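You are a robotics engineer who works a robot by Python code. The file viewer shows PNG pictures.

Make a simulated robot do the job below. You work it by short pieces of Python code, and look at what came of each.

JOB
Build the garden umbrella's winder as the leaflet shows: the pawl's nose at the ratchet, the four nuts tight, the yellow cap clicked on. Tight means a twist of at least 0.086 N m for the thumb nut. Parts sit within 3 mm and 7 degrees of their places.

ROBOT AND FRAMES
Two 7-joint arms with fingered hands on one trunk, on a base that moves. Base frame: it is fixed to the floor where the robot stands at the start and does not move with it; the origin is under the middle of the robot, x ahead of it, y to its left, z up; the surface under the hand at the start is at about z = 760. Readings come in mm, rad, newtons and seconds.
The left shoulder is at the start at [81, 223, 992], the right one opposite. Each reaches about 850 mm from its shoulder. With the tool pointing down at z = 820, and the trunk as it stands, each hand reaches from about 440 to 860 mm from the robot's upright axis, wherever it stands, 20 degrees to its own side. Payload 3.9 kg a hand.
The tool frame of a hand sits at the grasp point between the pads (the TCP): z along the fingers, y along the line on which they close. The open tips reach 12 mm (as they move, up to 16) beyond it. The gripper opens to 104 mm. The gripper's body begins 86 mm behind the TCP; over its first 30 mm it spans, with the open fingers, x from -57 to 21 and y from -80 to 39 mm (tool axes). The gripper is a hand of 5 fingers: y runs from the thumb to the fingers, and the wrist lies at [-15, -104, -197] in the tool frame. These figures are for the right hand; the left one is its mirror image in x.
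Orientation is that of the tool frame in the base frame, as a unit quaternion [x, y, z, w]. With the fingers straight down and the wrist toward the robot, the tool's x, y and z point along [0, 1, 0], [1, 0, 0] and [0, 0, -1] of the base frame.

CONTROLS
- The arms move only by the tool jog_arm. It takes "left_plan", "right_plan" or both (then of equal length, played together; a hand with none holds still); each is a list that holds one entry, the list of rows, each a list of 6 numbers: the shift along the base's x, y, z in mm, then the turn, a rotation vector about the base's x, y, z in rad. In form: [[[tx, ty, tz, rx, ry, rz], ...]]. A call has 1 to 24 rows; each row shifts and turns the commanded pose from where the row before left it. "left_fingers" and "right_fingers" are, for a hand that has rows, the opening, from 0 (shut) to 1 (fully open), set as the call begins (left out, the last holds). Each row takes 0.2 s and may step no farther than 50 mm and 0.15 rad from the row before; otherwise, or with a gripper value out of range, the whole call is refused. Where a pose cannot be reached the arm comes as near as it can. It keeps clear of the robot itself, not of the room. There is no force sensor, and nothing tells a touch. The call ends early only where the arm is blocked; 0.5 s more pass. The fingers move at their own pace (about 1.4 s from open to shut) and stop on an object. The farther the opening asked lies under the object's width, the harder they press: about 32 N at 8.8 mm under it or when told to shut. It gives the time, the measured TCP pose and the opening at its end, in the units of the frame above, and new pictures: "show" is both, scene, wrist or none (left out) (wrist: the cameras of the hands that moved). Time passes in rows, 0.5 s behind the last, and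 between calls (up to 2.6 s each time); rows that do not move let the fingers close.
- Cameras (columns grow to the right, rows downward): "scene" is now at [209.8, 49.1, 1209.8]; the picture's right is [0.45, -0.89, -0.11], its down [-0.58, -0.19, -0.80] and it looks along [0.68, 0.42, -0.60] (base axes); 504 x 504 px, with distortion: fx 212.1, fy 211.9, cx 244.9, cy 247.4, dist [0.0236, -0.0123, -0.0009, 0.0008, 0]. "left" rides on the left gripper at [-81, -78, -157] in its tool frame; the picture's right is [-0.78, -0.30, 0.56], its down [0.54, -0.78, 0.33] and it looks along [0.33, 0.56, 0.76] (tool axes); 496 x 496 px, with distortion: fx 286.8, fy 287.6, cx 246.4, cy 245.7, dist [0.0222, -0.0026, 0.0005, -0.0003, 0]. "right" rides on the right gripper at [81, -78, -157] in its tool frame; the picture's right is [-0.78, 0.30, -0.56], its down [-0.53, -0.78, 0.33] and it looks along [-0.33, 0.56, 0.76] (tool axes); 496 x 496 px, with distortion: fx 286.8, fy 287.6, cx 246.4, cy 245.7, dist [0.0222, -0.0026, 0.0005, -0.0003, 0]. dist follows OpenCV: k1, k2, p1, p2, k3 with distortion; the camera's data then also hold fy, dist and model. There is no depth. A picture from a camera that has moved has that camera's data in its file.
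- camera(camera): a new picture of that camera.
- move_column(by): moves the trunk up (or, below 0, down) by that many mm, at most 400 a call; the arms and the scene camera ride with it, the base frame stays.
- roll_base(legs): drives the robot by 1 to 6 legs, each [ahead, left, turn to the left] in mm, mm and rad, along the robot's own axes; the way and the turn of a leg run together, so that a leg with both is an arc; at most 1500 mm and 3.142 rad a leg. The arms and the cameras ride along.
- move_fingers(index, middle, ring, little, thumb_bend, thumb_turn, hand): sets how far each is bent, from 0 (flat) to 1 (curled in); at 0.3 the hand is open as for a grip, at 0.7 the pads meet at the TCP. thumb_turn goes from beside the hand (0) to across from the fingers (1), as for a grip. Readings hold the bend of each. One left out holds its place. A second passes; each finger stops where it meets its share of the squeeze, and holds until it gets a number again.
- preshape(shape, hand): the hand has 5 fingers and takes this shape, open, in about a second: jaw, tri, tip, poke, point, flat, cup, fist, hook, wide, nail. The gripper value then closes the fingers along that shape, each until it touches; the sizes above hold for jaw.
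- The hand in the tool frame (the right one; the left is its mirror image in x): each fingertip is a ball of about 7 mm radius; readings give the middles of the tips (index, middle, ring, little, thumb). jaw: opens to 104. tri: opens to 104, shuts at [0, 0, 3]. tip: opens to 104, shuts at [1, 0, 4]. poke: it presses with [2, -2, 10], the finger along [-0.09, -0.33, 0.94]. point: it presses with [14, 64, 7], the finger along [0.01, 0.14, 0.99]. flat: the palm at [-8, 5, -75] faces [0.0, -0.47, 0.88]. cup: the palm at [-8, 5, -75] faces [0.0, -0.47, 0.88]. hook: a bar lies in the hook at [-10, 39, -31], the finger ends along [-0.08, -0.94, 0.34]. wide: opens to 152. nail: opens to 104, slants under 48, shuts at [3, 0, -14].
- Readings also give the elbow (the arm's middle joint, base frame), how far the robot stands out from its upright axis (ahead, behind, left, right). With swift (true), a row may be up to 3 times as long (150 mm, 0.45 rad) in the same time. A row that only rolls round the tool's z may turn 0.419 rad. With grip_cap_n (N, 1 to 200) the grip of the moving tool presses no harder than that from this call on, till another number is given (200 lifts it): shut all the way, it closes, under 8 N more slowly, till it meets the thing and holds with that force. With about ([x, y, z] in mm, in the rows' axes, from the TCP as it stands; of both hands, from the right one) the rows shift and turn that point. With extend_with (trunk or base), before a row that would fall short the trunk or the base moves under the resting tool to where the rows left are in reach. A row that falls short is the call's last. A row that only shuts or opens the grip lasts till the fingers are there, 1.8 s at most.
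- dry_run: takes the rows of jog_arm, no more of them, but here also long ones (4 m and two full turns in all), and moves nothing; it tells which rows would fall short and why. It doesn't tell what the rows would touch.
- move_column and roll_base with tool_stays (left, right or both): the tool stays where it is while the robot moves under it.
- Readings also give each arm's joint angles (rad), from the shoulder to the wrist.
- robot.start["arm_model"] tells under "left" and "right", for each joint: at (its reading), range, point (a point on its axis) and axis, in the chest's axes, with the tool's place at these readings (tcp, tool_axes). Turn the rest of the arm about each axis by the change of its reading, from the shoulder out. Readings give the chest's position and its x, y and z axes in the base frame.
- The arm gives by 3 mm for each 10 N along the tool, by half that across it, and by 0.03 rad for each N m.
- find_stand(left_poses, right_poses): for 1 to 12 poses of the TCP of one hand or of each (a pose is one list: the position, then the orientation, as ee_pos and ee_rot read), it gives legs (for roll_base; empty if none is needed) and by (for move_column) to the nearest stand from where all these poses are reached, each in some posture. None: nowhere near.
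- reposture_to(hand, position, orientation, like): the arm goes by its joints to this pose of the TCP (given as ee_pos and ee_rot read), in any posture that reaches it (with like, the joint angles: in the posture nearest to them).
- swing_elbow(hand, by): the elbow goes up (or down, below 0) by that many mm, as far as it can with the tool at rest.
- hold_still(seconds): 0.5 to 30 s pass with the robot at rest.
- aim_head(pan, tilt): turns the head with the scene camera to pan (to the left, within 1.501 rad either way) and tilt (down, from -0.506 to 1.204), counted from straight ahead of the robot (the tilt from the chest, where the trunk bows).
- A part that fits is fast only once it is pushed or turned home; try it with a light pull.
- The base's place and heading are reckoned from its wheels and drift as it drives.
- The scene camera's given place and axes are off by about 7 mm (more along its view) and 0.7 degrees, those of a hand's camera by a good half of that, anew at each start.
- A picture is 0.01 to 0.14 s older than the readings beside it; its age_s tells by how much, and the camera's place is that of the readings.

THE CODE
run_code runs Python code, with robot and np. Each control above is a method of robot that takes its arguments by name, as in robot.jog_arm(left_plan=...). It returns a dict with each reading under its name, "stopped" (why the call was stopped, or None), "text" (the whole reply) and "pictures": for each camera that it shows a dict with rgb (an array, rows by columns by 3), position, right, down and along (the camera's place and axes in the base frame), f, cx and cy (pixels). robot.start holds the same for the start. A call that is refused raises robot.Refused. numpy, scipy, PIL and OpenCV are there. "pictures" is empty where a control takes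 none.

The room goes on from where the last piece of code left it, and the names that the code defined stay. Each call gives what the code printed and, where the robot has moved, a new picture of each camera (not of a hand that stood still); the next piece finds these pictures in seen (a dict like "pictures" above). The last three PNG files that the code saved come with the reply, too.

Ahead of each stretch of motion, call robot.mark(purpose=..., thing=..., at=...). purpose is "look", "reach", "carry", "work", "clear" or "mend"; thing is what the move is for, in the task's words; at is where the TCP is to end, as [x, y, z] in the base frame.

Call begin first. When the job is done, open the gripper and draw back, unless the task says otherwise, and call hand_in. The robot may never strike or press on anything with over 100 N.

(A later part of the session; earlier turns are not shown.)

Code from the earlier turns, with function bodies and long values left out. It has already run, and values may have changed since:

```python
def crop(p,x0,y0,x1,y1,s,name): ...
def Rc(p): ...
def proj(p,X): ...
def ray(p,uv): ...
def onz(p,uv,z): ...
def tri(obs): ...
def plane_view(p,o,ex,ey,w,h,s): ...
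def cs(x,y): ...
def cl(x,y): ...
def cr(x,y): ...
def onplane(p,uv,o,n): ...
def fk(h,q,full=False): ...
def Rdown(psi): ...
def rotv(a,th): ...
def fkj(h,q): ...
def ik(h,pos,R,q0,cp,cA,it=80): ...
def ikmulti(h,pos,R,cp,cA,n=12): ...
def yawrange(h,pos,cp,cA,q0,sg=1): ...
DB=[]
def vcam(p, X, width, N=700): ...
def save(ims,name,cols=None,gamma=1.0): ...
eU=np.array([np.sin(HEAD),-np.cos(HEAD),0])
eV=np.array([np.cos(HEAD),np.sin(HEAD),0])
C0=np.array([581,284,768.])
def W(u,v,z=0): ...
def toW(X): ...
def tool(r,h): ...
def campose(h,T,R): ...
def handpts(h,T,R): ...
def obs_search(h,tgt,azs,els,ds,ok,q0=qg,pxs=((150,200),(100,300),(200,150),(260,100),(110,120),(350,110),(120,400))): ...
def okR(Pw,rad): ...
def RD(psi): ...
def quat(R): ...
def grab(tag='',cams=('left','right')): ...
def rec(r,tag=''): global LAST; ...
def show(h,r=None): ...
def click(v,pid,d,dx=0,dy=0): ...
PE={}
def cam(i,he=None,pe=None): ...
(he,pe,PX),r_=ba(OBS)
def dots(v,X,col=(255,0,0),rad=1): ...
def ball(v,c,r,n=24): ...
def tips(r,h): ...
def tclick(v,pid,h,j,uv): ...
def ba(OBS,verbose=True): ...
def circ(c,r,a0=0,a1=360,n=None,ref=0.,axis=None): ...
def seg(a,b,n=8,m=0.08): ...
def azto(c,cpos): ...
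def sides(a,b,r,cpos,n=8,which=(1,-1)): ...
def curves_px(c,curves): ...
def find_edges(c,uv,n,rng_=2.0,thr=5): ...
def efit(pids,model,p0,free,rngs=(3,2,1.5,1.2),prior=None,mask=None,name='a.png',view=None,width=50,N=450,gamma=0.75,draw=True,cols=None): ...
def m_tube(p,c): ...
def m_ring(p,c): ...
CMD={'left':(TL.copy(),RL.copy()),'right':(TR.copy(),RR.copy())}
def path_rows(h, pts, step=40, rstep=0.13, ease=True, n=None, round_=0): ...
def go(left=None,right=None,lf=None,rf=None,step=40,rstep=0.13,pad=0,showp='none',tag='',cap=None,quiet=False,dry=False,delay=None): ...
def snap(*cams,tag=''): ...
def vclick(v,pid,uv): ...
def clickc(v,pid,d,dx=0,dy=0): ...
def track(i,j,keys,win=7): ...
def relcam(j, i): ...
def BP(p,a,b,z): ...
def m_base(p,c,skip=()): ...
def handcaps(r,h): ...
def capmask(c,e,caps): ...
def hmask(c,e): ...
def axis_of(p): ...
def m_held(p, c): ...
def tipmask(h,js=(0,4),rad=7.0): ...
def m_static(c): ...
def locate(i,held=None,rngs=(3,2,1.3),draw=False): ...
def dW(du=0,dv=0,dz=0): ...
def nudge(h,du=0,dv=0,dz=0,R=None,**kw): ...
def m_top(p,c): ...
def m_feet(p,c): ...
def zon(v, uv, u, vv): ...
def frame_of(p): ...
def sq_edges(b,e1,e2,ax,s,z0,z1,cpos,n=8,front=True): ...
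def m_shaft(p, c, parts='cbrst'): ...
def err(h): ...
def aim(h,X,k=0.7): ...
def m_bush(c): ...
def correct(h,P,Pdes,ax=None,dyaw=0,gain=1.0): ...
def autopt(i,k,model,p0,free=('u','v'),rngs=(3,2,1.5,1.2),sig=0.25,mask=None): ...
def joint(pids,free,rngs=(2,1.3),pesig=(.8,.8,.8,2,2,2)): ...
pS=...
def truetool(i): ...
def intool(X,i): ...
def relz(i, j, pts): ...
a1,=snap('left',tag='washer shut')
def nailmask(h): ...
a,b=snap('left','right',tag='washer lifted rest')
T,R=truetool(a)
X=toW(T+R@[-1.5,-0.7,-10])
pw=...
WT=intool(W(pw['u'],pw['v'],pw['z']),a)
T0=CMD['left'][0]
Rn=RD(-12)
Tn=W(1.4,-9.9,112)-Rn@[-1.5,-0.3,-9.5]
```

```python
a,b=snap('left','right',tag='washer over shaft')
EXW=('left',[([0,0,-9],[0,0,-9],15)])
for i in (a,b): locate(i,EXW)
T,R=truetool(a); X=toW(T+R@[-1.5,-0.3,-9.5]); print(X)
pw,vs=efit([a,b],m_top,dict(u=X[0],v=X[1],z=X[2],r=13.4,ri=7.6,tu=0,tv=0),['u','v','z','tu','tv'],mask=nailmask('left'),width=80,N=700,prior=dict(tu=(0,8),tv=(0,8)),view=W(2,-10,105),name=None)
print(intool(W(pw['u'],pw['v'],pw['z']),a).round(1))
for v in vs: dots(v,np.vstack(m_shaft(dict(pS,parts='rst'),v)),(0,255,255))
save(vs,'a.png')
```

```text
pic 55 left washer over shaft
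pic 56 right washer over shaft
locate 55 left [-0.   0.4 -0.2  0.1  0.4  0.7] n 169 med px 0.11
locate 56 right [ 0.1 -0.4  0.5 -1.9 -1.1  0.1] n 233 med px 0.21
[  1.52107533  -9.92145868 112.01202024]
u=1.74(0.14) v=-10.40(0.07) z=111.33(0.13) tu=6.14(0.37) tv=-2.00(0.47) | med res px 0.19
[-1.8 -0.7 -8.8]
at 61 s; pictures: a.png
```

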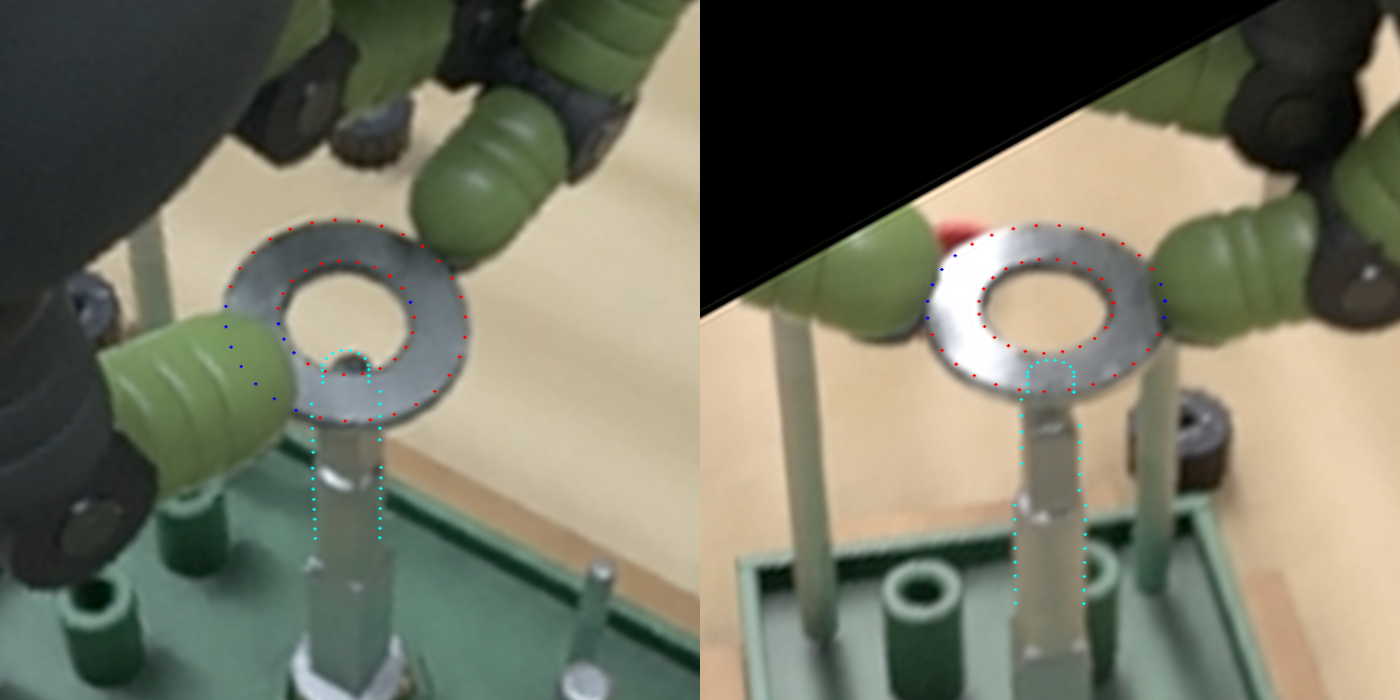

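```python
Pw=W(pw['u'],pw['v'],pw['z']); axw=axis_of(dict(tu=5.5,tv=-1))
A=correct('left',Pw,W(1.3,-9.8,100),axw); B=correct('left',Pw,W(1.6,-10.0,63),axw)
go(left=[A,B],step=[6,9],rstep=0.05,pad=1)
a,b=snap('left','right',tag='washer on shaft')
for i in (a,b): locate(i,EXW)
T,R=truetool(a); X=toW(T+R@[-1.8,-0.7,-8.8]); print(X)
pw,vs=efit([a,b],m_top,dict(u=X[0],v=X[1],z=X[2],r=13.4,ri=7.6,tu=0,tv=0),['u','v','z','tu','tv'],mask=lambda c,e:nailmask('left')(c,e)*capmask(c,e,[(W(2,-10,63),W(1.5,-10,100),5)]),width=100,N=700,prior=dict(tu=(0,8),tv=(0,8)),view=W(2,-10,72),name=None)
pS2,_=efit([a,b],m_shaft,dict(pS,parts='cb',z1=22),['u','v','tu','tv'],draw=False,rngs=(2,1.3),prior=dict(tu=(-.5,.5),tv=(.3,.5)))
for v in vs: dots(v,np.vstack(m_shaft(dict(pS,parts='cbrst'),v)),(0,255,255))
save(vs,'a.png')
```

```text
left t 63.2 W [ 0.4 -8.7 53.6] psi -12.0 tilt 5.4 w 21.3 q [1.644, 0.408, -1.269, 1.768, 0.909, -1.445, 1.105] stopped None
   err(meas-cmd) uvz [-0.3  0.3 -0.5] rot mrad [ 4. -1.  0.] tips [[-2.2, 18.7, -14.3], [9.7, -1.5, -57.2], [-1.5, -19.7, -13.8]]
pic 57 left washer on shaft
pic 58 right washer on shaft
locate 57 left [-0.2 -0.2 -0.2 -0.5  0.2 -0. ] n 122 med px 0.09
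locate 58 right [ 0.1 -0.5  0.3  0.  -0.1 -0.7] n 139 med px 0.19
[ 1.38673382 -9.83653529 62.37562786]
u=0.76(0.10) v=-9.88(0.10) z=62.30(0.18) tu=2.46(0.75) tv=-2.82(0.96) | med res px 0.21
u=1.93(0.07) v=-10.09(0.06) tu=-0.14(0.48) tv=0.54(0.38) | med res px 0.11
at 63 s; pictures: scene, left, a.png
```

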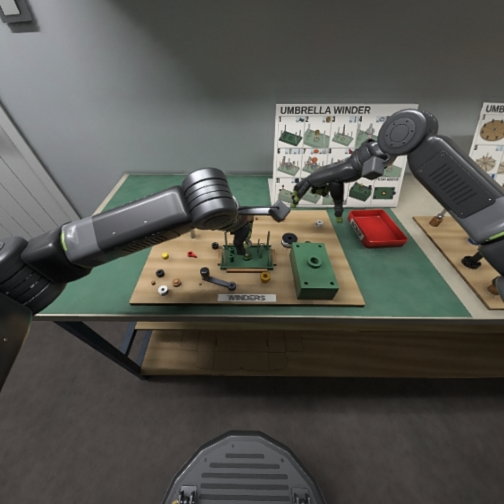

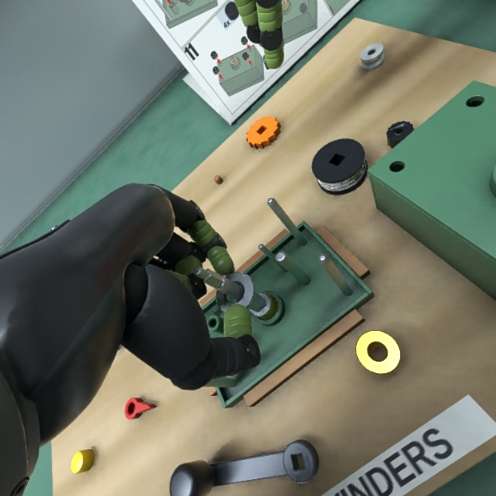

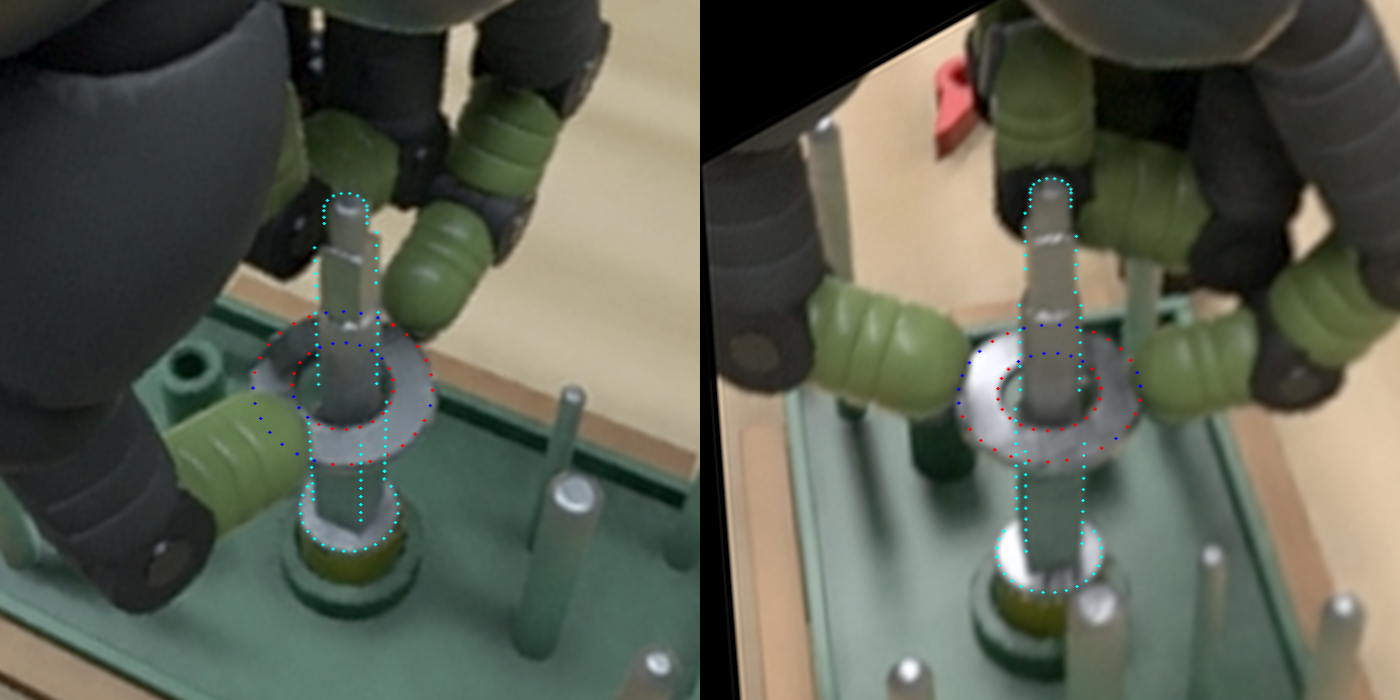

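```python
T0=CMD['left'][0]
go(left=[(T0+dW(0.7,0,-2),None),(T0+dW(0.8,-0.1,-13),None)],step=[2,4])
a0,=snap('left',tag='washer past shoulder')
go(left=[],lf=0.33,pad=1)
a,b=snap('left','right',tag='washer released')
for i in (a,b): locate(i,EXW)
save([vcam(cam(i),W(2,-10,50),90,500) for i in (a0,a,b)],'a.png',gamma=0.8)
```

```text
left t 64.6 W [ 1.5 -9.3 41.4] psi -12.0 tilt 5.4 w 21.3 q [1.621, 0.41, -1.279, 1.77, 0.887, -1.428, 1.11] stopped None
   err(meas-cmd) uvz [ 0.  -0.2  0.3] rot mrad [ 4. -1.  0.] tips [[-2.2, 18.7, -14.3], [9.7, -1.5, -57.2], [-2.2, -19.3, -13.7]]
pic 59 left washer past shoulder
left t 66.2 W [ 1.3 -9.2 41.4] psi -12.0 tilt 5.4 w 34.1 q [1.621, 0.41, -1.279, 1.77, 0.887, -1.428, 1.11] stopped None
   err(meas-cmd) uvz [-0.2 -0.   0.3] rot mrad [ 4. -1.  0.] tips [[-1.5, 24.0, -13.1], [8.3, -3.7, -46.8], [-2.0, -26.3, -14.0]]
pic 60 left washer released
pic 61 right washer released
locate 60 left [ 0.2  0.4 -0.2 -0.3 -0.   0.1] n 121 med px 0.09
locate 61 right [ 0.2 -0.4  0.3 -0.7  0.2 -0.8] n 142 med px 0.15
at 66 s; pictures: scene, left, a.png
```

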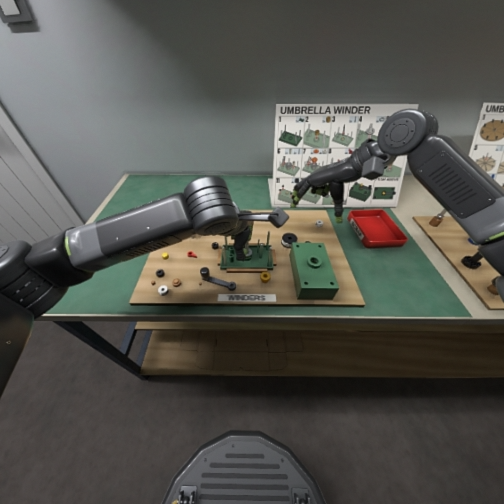

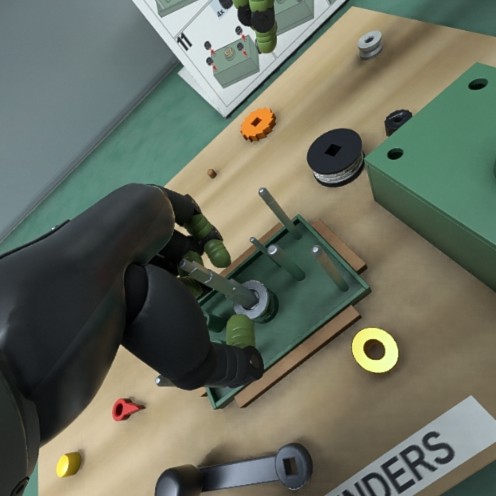

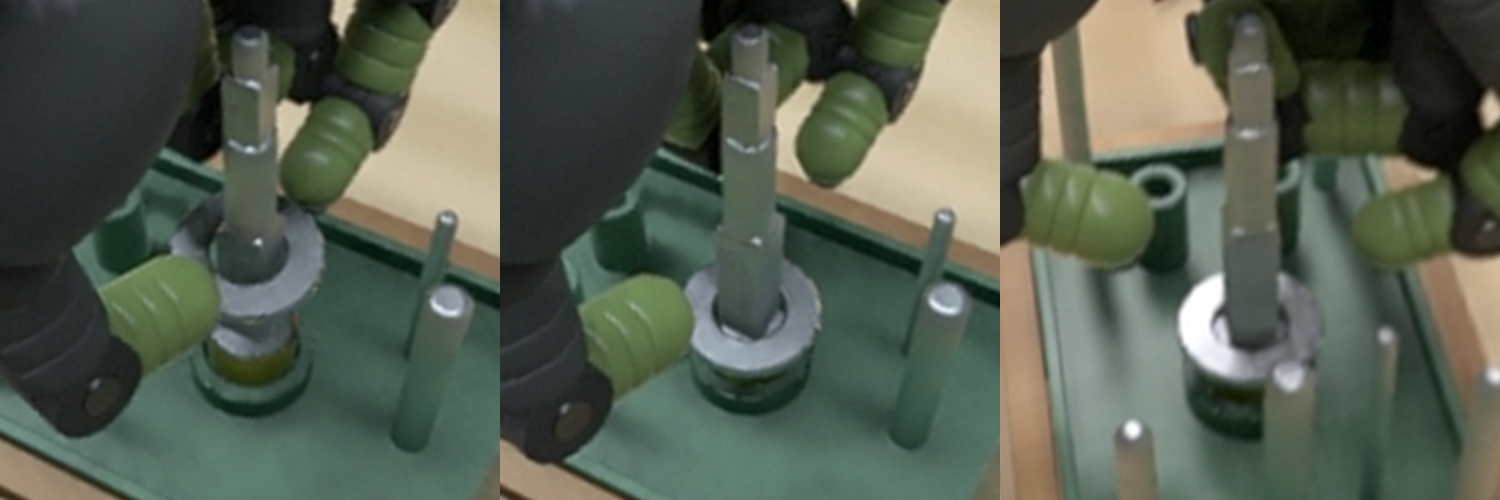

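```python
def sq(o,e1,e2,s,n=6,m=0.15):
    cn=[o+s/2*(i*e1+j*e2) for i,j in ((1,1),(-1,1),(-1,-1),(1,-1))]
    return [seg(cn[k],cn[(k+1)%4],n,m) for k in range(4)]
def m_disc(p,c):
    o=W(p['u'],p['v'],p['z']); e1,e2,ax=frame_of(p); a=azto(o,c['position']); L=sq(o,e1,e2,p['s'])
    if p.get('r'): L+=[circ(o,p['r'],95,265,ref=a,n=24,axis=ax),circ(o-ax*p.get('ft',0),p['r'],-80,80,ref=a,n=20,axis=ax)]
    if p.get('h'): L+=[circ(o-ax*p['h'],p['r'],-75,75,ref=a,n=20,axis=ax)]
    return L
def topview(i,u,v,z,w,N=400):
    return plane_view(cam(i),W(u-w/2,v+w/2,z),eU,-eV,w,w,N/w)[:N,:N]
save([topview(i,119.2,48.4,23.8,50) for i in (11,7,9)]+[topview(i,101.6,158,11.5,50) for i in (11,17,21)],'a.png',cols=3,gamma=0.6)
for T_,psi in ((W(-154,68,85),-55),(W(-154,68,85),-65),(W(-154,68,100),-60),(W(-165,60,100),-55),(W(-154,68,100),-70)):
    pv=campose('left',T_,RD(psi)); print(psi,toW(pv['position']).round(),proj(pv,[W(2,-10,10),W(2,-10,60),W(2,-10,130),W(56,-37,75),W(56,17,75),W(-52,-37,75),W(119,48,20)]).round().tolist())
```

```text
-55 [-169.  -42.  242.] [[413.0, 143.0], [404.0, 100.0], [385.0, 2.0], [454.0, 2.0], [366.0, 38.0], [450.0, 146.0], [353.0, 52.0]]
-65 [-188.  -38.  242.] [[377.0, 139.0], [363.0, 99.0], [334.0, 12.0], [391.0, 13.0], [320.0, 52.0], [411.0, 129.0], [309.0, 69.0]]
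-60 [-179.  -41.  257.] [[397.0, 151.0], [387.0, 113.0], [365.0, 31.0], [423.0, 27.0], [347.0, 60.0], [432.0, 151.0], [335.0, 71.0]]
-55 [-180.  -50.  257.] [[405.0, 145.0], [396.0, 106.0], [377.0, 20.0], [441.0, 17.0], [361.0, 48.0], [435.0, 148.0], [350.0, 58.0]]
-70 [-197.  -35.  257.] [[364.0, 149.0], [350.0, 114.0], [319.0, 41.0], [368.0, 38.0], [306.0, 74.0], [396.0, 138.0], [296.0, 88.0]]
at 66 s; pictures: a.png
```

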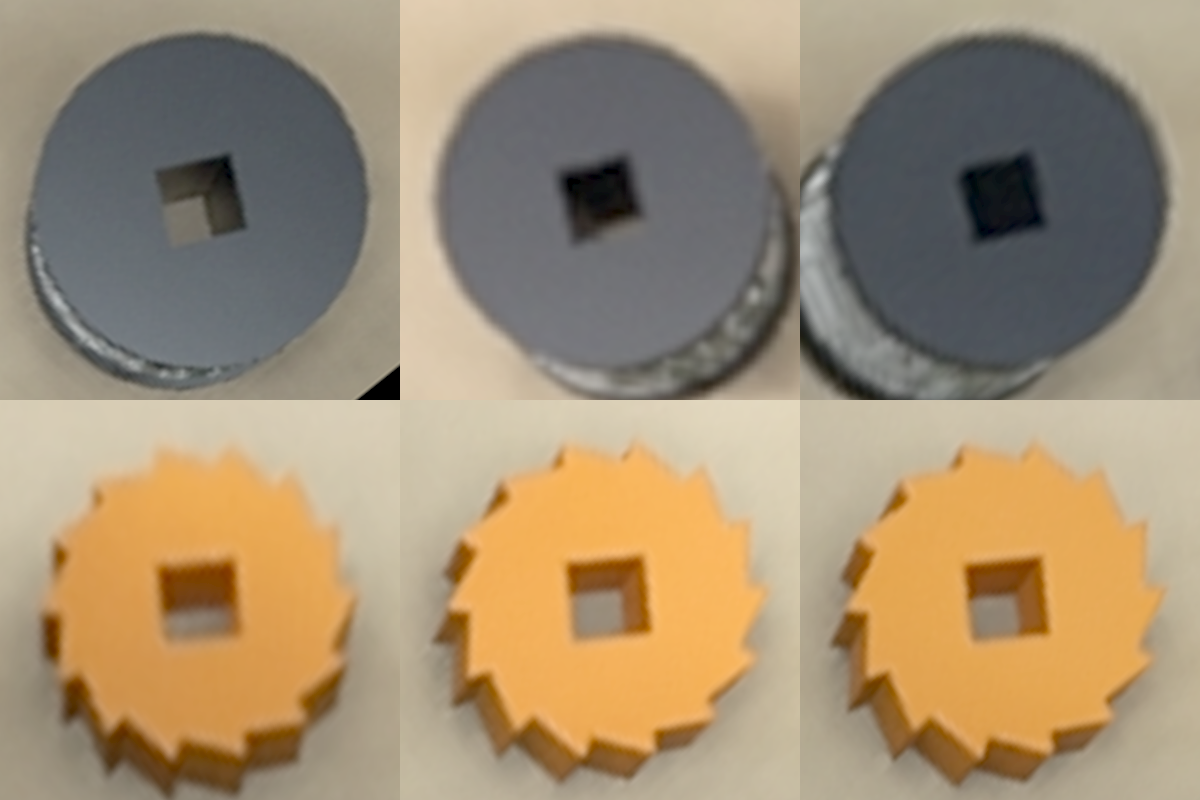

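```python
psp,vs=efit([11,7,9,15,34,55],m_disc,dict(u=119.2,v=48.4,z=23.8,yaw=13,s=9.7,r=20.6,ft=0,h=18.6),['u','v','z','yaw','s','r','h'],width=60,N=350,name=None,rngs=(2,1.5,1.2))
save(vs,'b.png',cols=6)
vs=[vcam(cam(i),W(160,-30,50),190,700) for i in (56,55)]
save(vs,'a.png',gamma=0.8)
```

```text
u=119.29(0.02) v=48.44(0.03) z=23.80(0.09) yaw=13.26(0.58) s=9.56(0.05) r=20.94(0.02) h=19.51(0.14) | med res px 0.11
at 66 s; pictures: a.png
```

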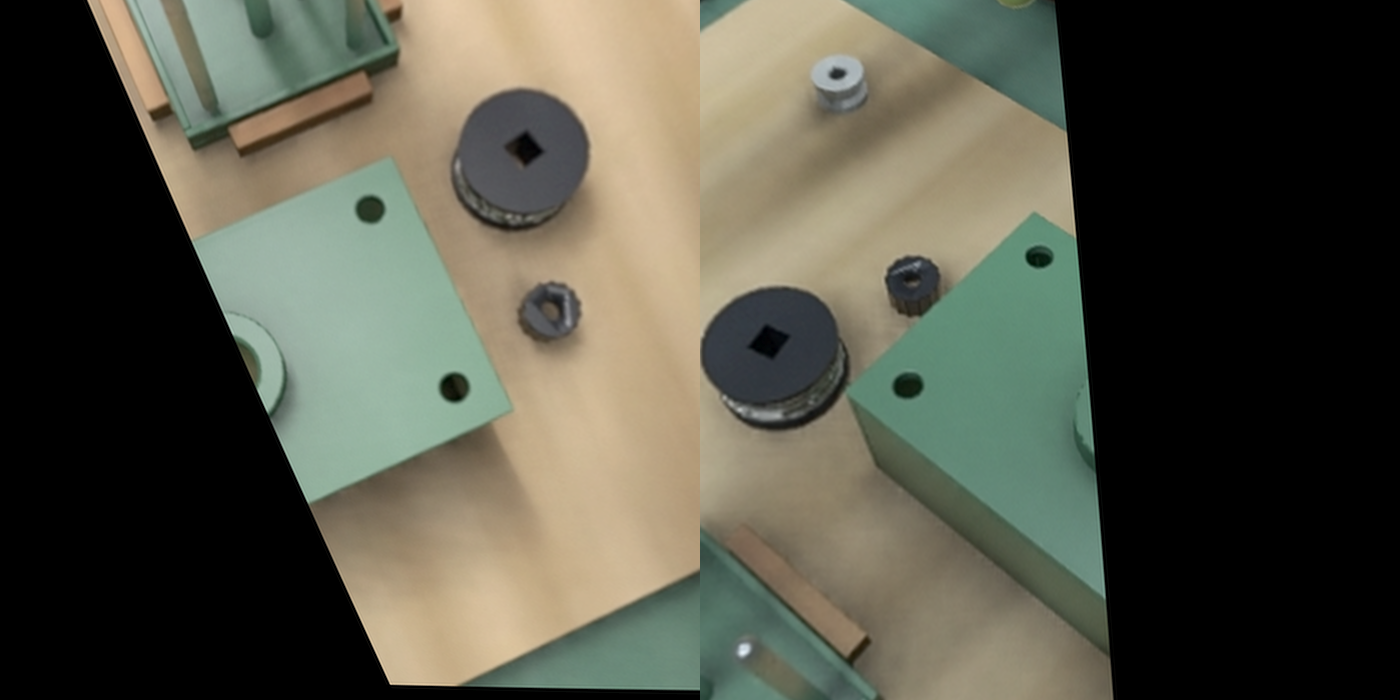

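```python
for k,ua,ub in (('cvBL',(390,157),(148,393)),('cvBR',(513,409),(335,211)),('hBL',(370,209),(208,385)),('hBR',(454,386),(339,257))):
    X,res=tri([(vs[0],ua),(vs[1],ub)]); PX[k]=X; print(k,toW(X).round(1),res)
T0=CMD['left'][0]
LP=[(T0+dW(-1,0,20),None),(T0+dW(-2,0,66),None),(W(-40,10,122),RD(-22)),(W(-135,60,108),RD(-58)),(W(-153.3,68.4,95),RD(-65))]
RP=[(W(140,58,85),RD(88)),(W(119.3,48.4,52),RD(103))]
go(left=LP,right=RP,step={'left':[10,16,30,38,20],'right':[12,10]},dry=True,delay={'right':4})
```

```text
cvBL [115.2   1.8  52.2] [array([-0.9,  1.3]), array([-1.6, -0.6])]
cvBR [192.5   2.7  52.9] [array([-0.7,  0.8]), array([-0.9, -0.3])]
hBL [126.8  -9.3  52.8] [array([-0.2,  0.3]), array([-0.3, -0.1])]
hBR [180.7  -8.8  52.4] [array([-0.5,  0.6]), array([-0.7, -0.2])]
15 rows every row is in reach
left fingertips at the last pose, as now bent (base frame): [[640.0, 424.0, 876.0], [634.0, 453.0, 910.0], [645.0, 464.0, 919.0], [655.0, 472.0, 927.0], [612.0, 466.0, 877.0]]
right fingertips at the last pose, as now bent (base frame): [[617.0, 224.0, 817.0], [632.0, 231.0, 816.0], [671.0, 175.0, 875.0], [682.0, 177.0, 882.0], [667.0, 116.0, 818.0]]
at 66 s; pictures: scene
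```

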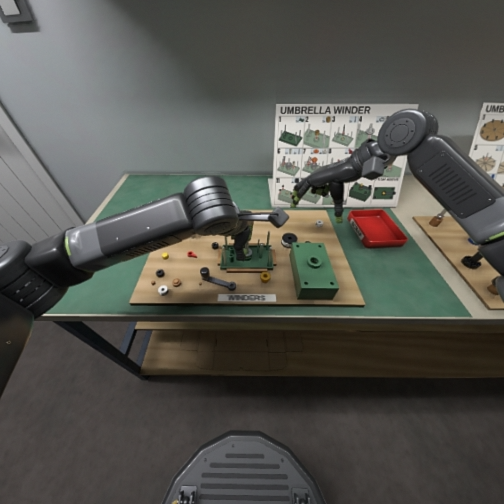

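```python
robot.mark(purpose='reach',thing='the spool',at=W(119.3,48.4,19).round().tolist())
RP=[(W(140,58,85),RD(86)),(W(120.8,48.7,50),RD(100))]
go(left=LP,right=RP,step={'left':[10,16,30,38,20],'right':[12,10]},delay={'right':4},rf=0.49,pad=1)
```

```text
left t 70.0 W [-153.6   70.3   96.2] psi -64.9 tilt 0.3 w 34.2 q [1.677, 0.567, -1.037, 1.185, 1.625, -1.389, -0.571] stopped None
   err(meas-cmd) uvz [-0.3  1.9  1.2] rot mrad [-6. -2.  1.] tips [[-1.5, 24.0, -13.1], [8.3, -3.7, -46.8], [-2.0, -26.3, -14.0]]
right t 70.0 W [121.7  48.6  51.4] psi 99.9 tilt 0.4 w 50.6 q [1.642, 0.375, -1.011, 0.915, 1.751, -1.637, -1.21] stopped None
   err(meas-cmd) uvz [ 0.9 -0.1  1.4] rot mrad [ 5.  5. -1.] tips [[8.9, 31.7, 4.4], [-8.9, 32.0, 4.2], [0.5, -34.3, 2.9]]
at 70 s; pictures: scene, right, left
```

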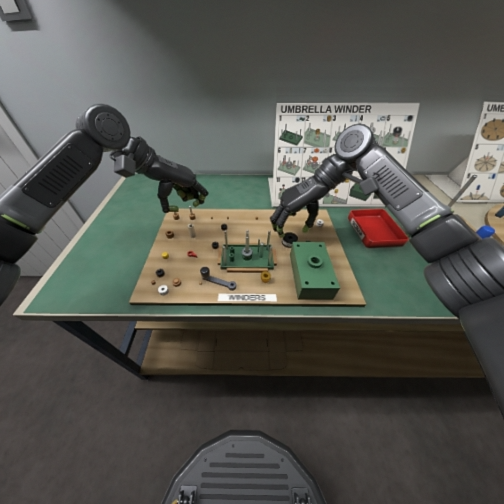

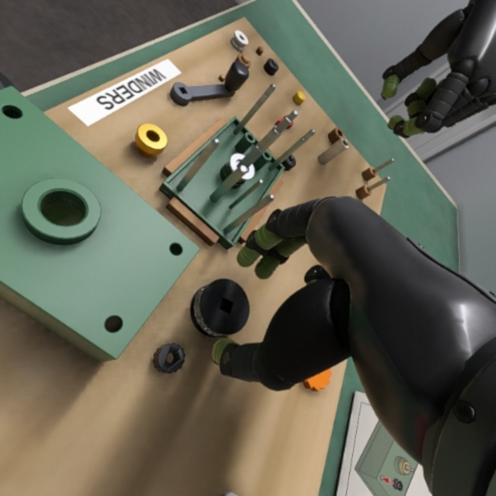

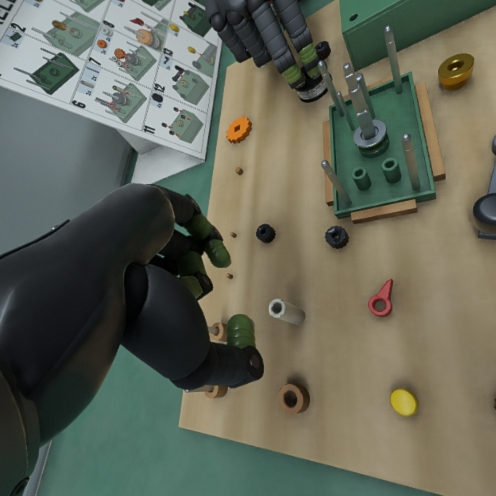

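```python
a,b=snap('left','right',tag='pre spool')
OCC=[(W(2,-10,28),W(2,-10,104),8),(W(2,-10,28),W(2,-10,28),14)]
vl=[locate(i,draw=True) for i in (a,b)]
p1,v1=efit([b],m_disc,dict(psp,h=0),['u','v','yaw'],width=80,N=700,name=None,mask=tipmask('right',(0,1,4)),rngs=(3,2,1.2))
print(intool(W(p1['u'],p1['v'],p1['z']),b).round(1))
pS,v2=efit([a],m_shaft,dict(pS,parts='brst'),['u','v','yaw'],width=100,N=700,name=None,rngs=(2,1.3),prior=dict(u=(1.9,.3),v=(-10.1,.3)))
save(vl+v1+v2,'a.png',cols=2)
```

```text
pic 62 left pre spool
pic 63 right pre spool
locate 62 left [-0.8 -0.2 -1.   1.2 -0.1 -0.8] n 258 med px 0.16
locate 63 right [-0.9 -0.7 -1.1  1.5  1.2  2.6] n 243 med px 0.14
u=119.55(0.06) v=48.10(0.07) yaw=12.79(1.99) | med res px 0.12
[-1.1  2.4 26.6]
u=1.26(0.24) v=-10.54(0.06) yaw=1.00(1.22) | med res px 0.18
at 70 s; pictures: a.png
```

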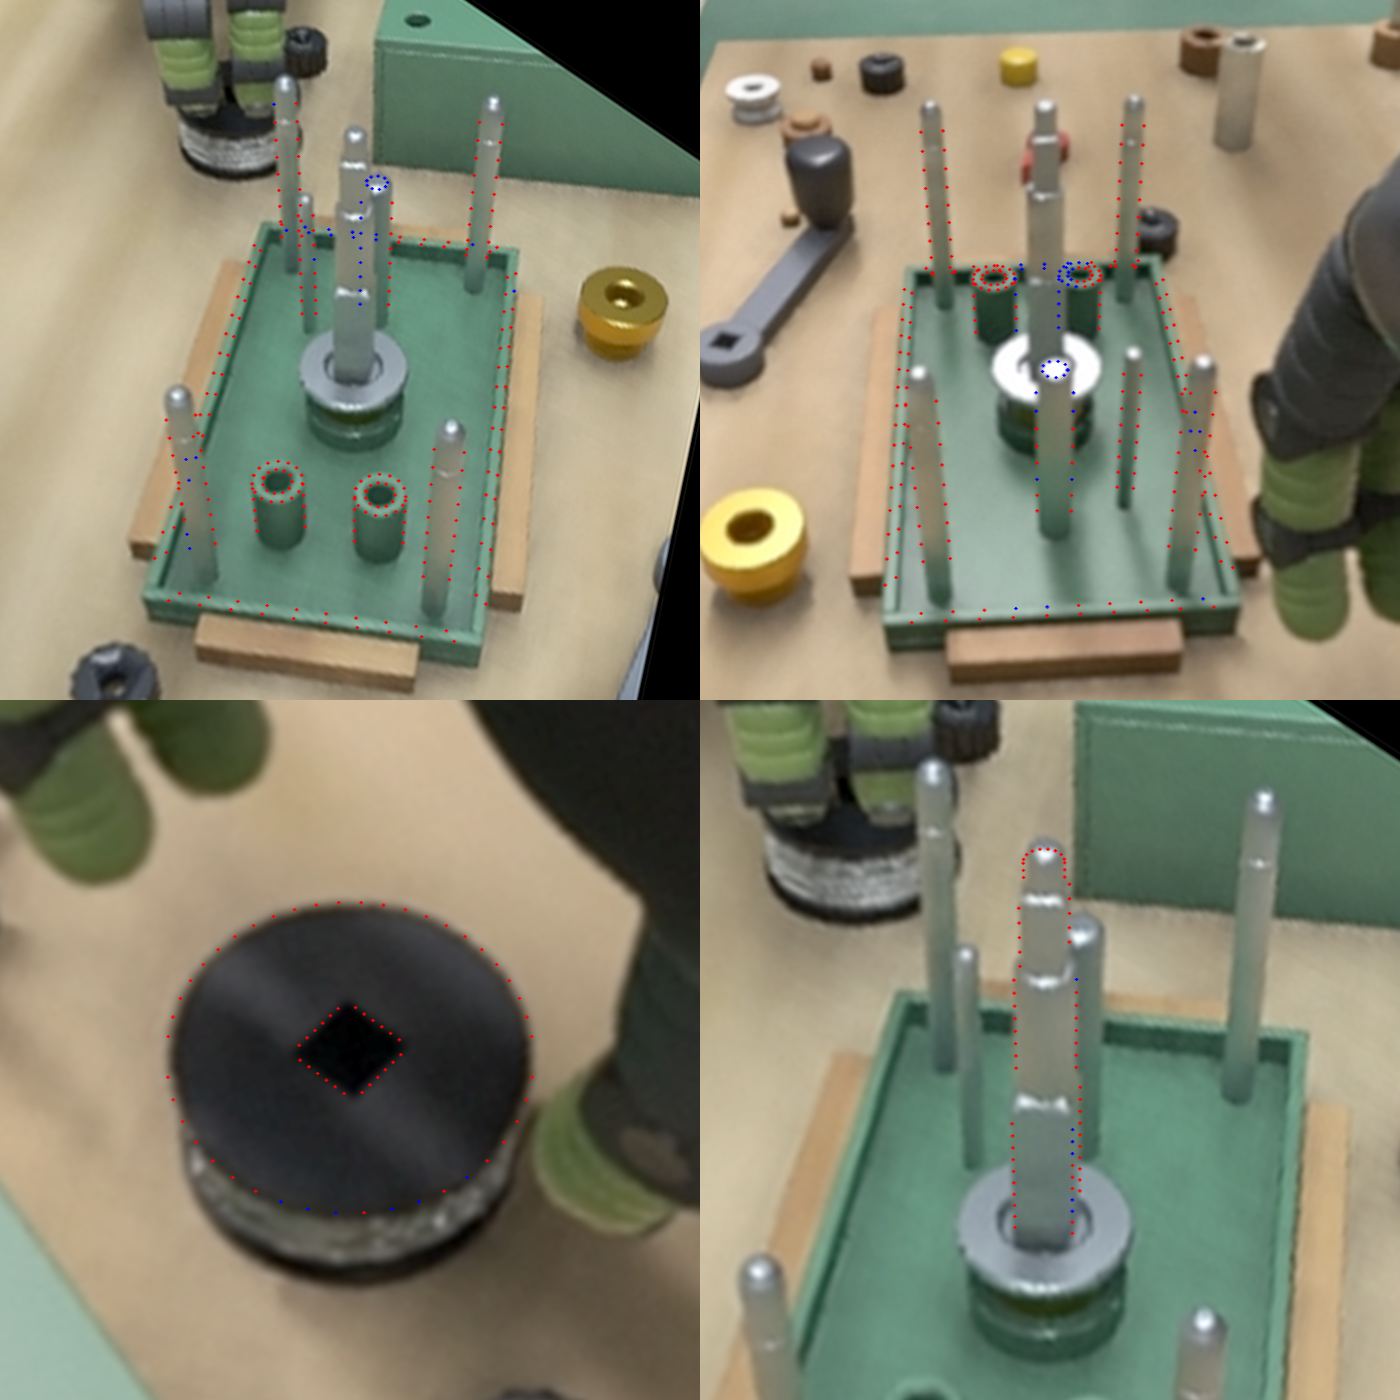

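```python
def grasp_cmd(h,X,i,off,z,R=None):
    # command that puts point X at tool offset off (x,y), TCP height z; i: the located picture of that hand
    R=CMD[h][1] if R is None else R; Tt,Rt=truetool(i)
    T=np.asarray(X)-R@np.array([off[0],off[1],0])+(CMD[h][0]-Tt); T[2]=C0[2]+z+(CMD[h][0]-Tt)[2]*0.5
    return T,R
G=grasp_cmd('right',W(p1['u'],p1['v'],p1['z']),b,(0,0.5),18.3); print(toW(G[0]))
go(right=[(G[0]+dW(0,0,14),None),G],step=[10,7])
go(right=[],rf=0,cap=15,pad=1)
a,b=snap('left','right',tag='spool gripped')
for i in (a,b): locate(i)
p1,v1=efit([b],m_disc,dict(psp,h=0),['u','v','yaw'],width=80,N=600,name=None,mask=tipmask('right',(0,1,4)),rngs=(3,2,1.2))
print(intool(W(p1['u'],p1['v'],p1['z']),b).round(1))
save(v1+[vcam(cam(a),W(119,48,25),100,600)],'a.png')
```

```text
[118.56322432  49.31479247  18.13015496]
right t 71.3 W [120.   48.4  18.1] psi 99.9 tilt 0.3 w 50.6 q [1.602, 0.379, -1.051, 0.915, 1.758, -1.58, -1.243] stopped None
   err(meas-cmd) uvz [ 1.5 -0.9 -0. ] rot mrad [ 4.  3. -1.] tips [[8.9, 31.7, 4.4], [-8.9, 32.0, 4.2], [0.5, -34.3, 2.9]]
right t 72.9 W [119.7  48.6  17.6] psi 99.9 tilt 0.4 w 33.9 q [1.602, 0.379, -1.051, 0.913, 1.758, -1.58, -1.244] stopped None
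   err(meas-cmd) uvz [ 1.2 -0.7 -0.5] rot mrad [ 5.  5. -1.] tips [[10.3, 23.9, 4.5], [-8.8, 22.6, 2.8], [0.1, -25.5, 2.9]]
pic 64 left spool gripped
pic 65 right spool gripped
locate 64 left [-1.1 -0.3  0.1 -0.6  0.1 -0. ] n 249 med px 0.17
locate 65 right [-0.1 -0.2 -0.4  0.5  0.1  2.2] n 221 med px 0.15
u=119.36(0.06) v=48.24(0.08) yaw=14.55(2.01) | med res px 0.08
[ 0.1  0.6 -6.6]
at 73 s; pictures: scene, right, a.png
```

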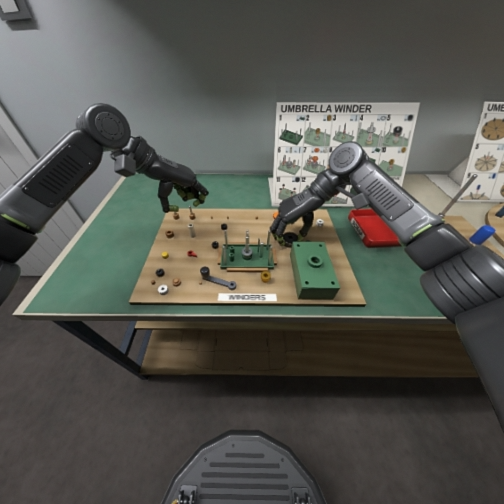

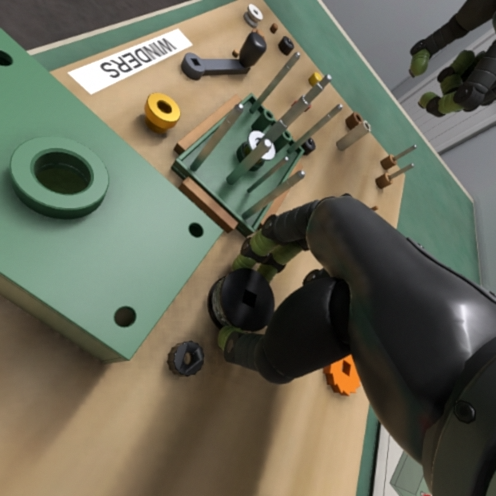

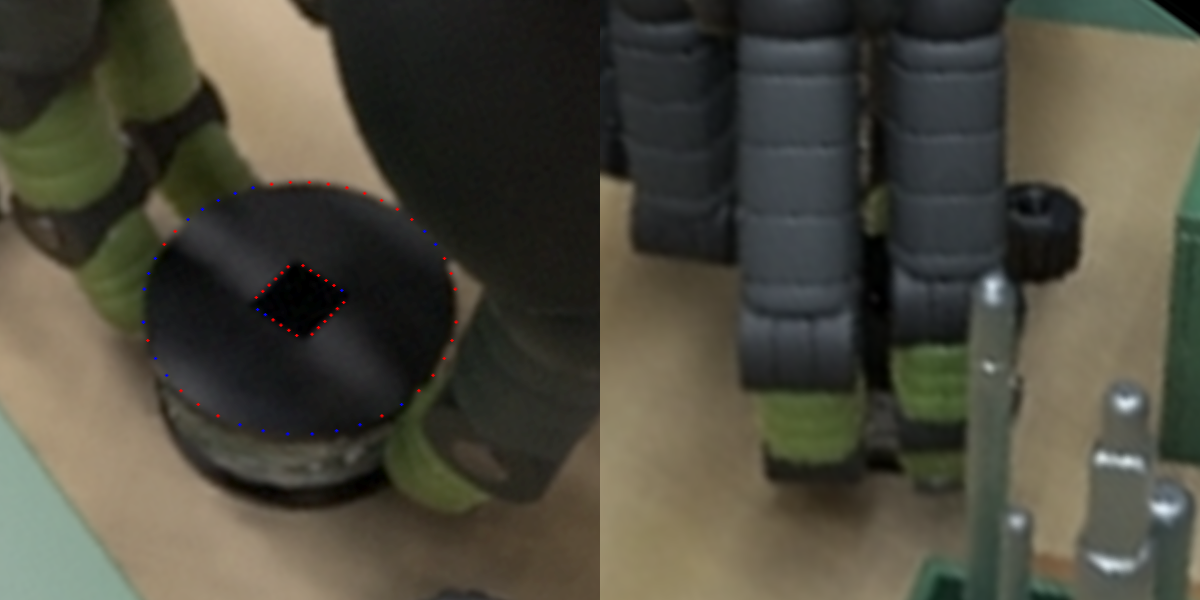

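```python
robot.mark(purpose='carry',thing='the spool',at=W(2,-10,48).round().tolist())
T0=CMD['right'][0]; Rn=RD(-3); Tn=W(1.3,-10.2,122)-Rn@[0.1,0.6,0]
RP=[(T0+dW(0,0,14),None),(T0+dW(0,3,60),RD(92)),(W(100,42,118),RD(66)),(W(40,12,134),RD(25)),(Tn+dW(2,1,8),RD(-1)),(Tn,Rn)]
go(right=RP,step=[7,24,30,30,25,6],rstep=0.14,dry=True)
go(right=RP,step=[7,24,30,30,25,6],rstep=0.14,pad=1)
```

```text
20 rows every row is in reach
right fingertips at the last pose, as now bent (base frame): [[593.0, 293.0, 886.0], [594.0, 274.0, 887.0], [566.0, 255.0, 950.0], [566.0, 244.0, 956.0], [545.0, 279.0, 887.0]]
right t 77.3 W [ -0.4 -10.9 122.1] psi -3.1 tilt 0.1 w 33.7 q [1.841, 0.269, -1.283, 1.677, 0.965, -1.74, 1.316] stopped None
   err(meas-cmd) uvz [-1.8 -0.1  0.1] rot mrad [ 1.  1. -1.] tips [[9.0, 22.9, 4.4], [-8.8, 22.6, 2.8], [1.3, -24.8, 2.8]]
at 77 s; pictures: scene, right
```

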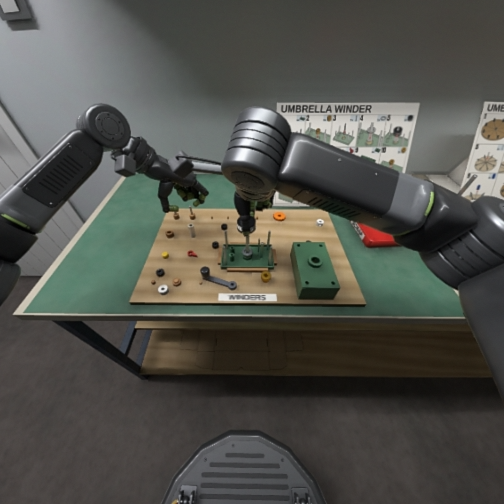

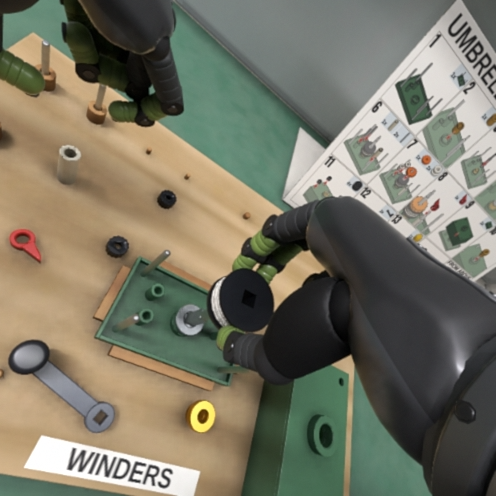

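```python
a,b=snap('left','right',tag='spool over shaft')
EXS=('right',[([0,0,0],[0,0,6],24)])
for i in (a,b): locate(i,EXS)
T,R=truetool(b); X=toW(T+R@[0.1,0.6,-6.6]); print(X)
def m_spool(p,c):
    o=W(p['u'],p['v'],p['z']); e1,e2,ax=frame_of(p); a=azto(o,c['position']); L=sq(o,e1,e2,p['s'],8)
    return L+[circ(o,p['r'],80,280,ref=a,n=30,axis=ax),circ(o,p['r'],-70,70,ref=a,n=14,axis=ax),circ(o-ax*p['h'],p['r'],-80,80,ref=a,n=24,axis=ax)]
pp,vs=efit([a,b],m_spool,dict(psp,u=X[0],v=X[1],z=X[2],yaw=0.5,tu=0,tv=0,h=19.3),['u','v','z','yaw','tu','tv'],mask=tipmask('right',(0,1,4)),width=90,N=750,view=W(2,-10,112),name=None)
for v in vs: dots(v,np.vstack(m_shaft(dict(pS,parts='rst'),v)),(0,255,255))
save(vs,'a.png'); print(intool(W(pp['u'],pp['v'],pp['z']),b).round(1))
pS2,_=efit([a,b],m_shaft,dict(pS,parts='br'),['u','v','tu','tv','yaw'],draw=False,rngs=(2,1.3),mask=hmask,prior=dict(u=(1.9,.3),v=(-10.15,.3),tu=(-.3,.5),tv=(0,.5)))
```

```text
pic 66 left spool over shaft
pic 67 right spool over shaft
locate 66 left [  0.9  -1.4   2.2   0.1  -5.  -15.3] n 164 med px 0.42
locate 67 right [ 0.9 -0.4 -2.9  0.3 -3.8 10.9] n 175 med px 0.23
[ 1.05957860e-02 -9.50650294e+00  1.25785135e+02]
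u=-0.83(0.15) v=-10.32(0.11) z=126.72(0.21) yaw=3.04(1.51) tu=-0.24(0.31) tv=1.60(0.38) | med res px 0.13
[ 0.9 -0.2 -7.5]
u=1.22(0.27) v=-10.01(0.17) tu=-0.32(0.49) tv=0.67(0.27) yaw=7.31(1.35) | med res px 0.19
at 77 s; pictures: a.png
```

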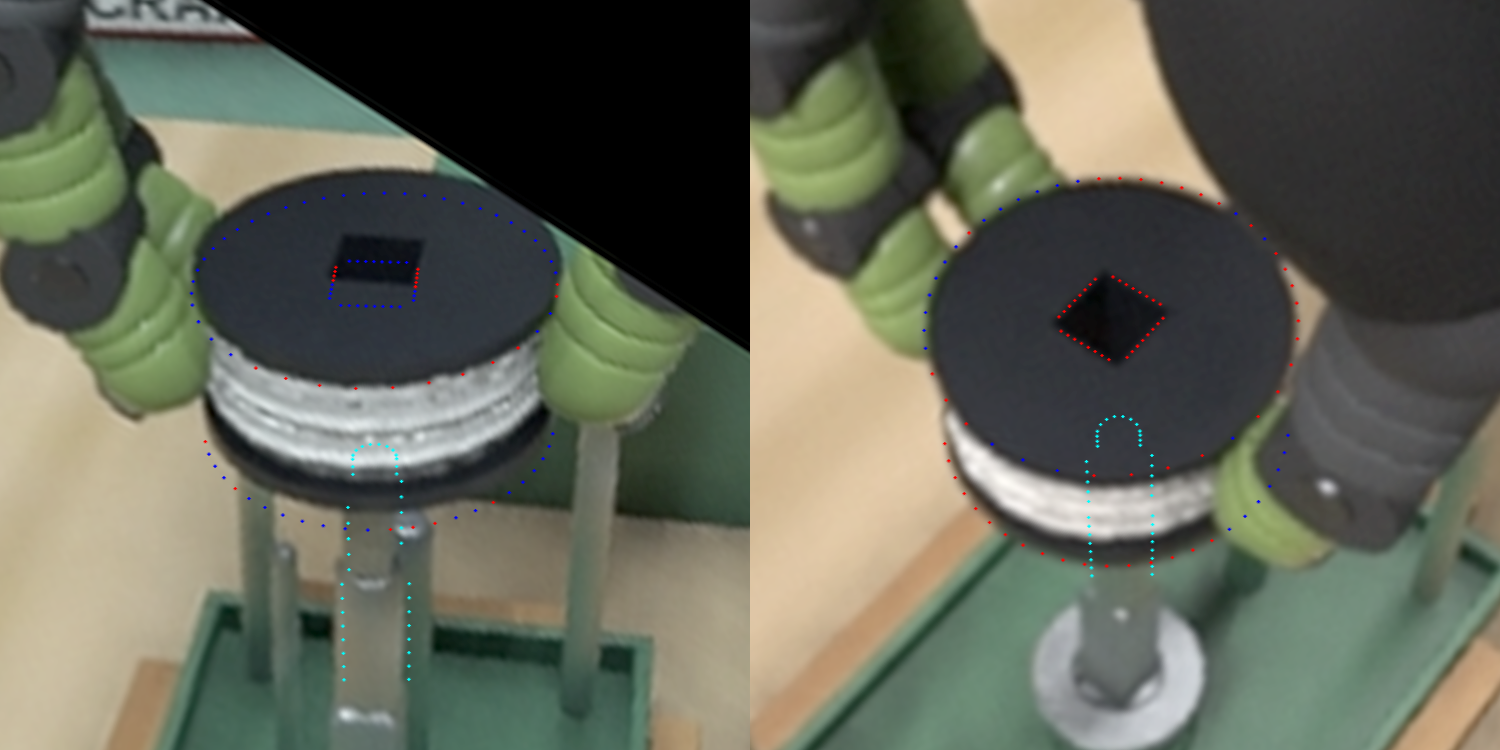

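```python
vs=[]
for i in (a,b):
    for pe in (np.zeros(6),PE[i]):
        c=cam(i,pe=pe); v=vcam(c,W(2,-9,35),175,700); dots(v,np.vstack(m_static(c))); vs.append(v)
save(vs,'a.png',cols=2,gamma=0.8)
show('left'); print(LAST['chest position'],LAST['chest axes'],DB[64]['read']['chest position'],DB[64]['read']['chest axes'],LAST['robot x, y, heading'])
relcam(66,64)
```

```text
left t 77.3 W [-154.2   72.    94. ] psi -64.9 tilt 0.3 w 34.2 q [1.679, 0.565, -1.037, 1.183, 1.625, -1.389, -0.569] stopped None
[48.1, 207.2, 1000.7] [[0.9579, 0.1343, -0.2538], [-0.139, 0.9903, -0.0009], [0.2512, 0.0362, 0.9673]] [47.8, 206.8, 999.5] [[0.9577, 0.1344, -0.2543], [-0.139, 0.9903, -0.0003], [0.2518, 0.0356, 0.9671]] [2.4, 199.7, 0.143]
cam shift [-1.1  1.9 -1.8] [-1.9  0.6  1.5]
at 77 s; pictures: a.png
```

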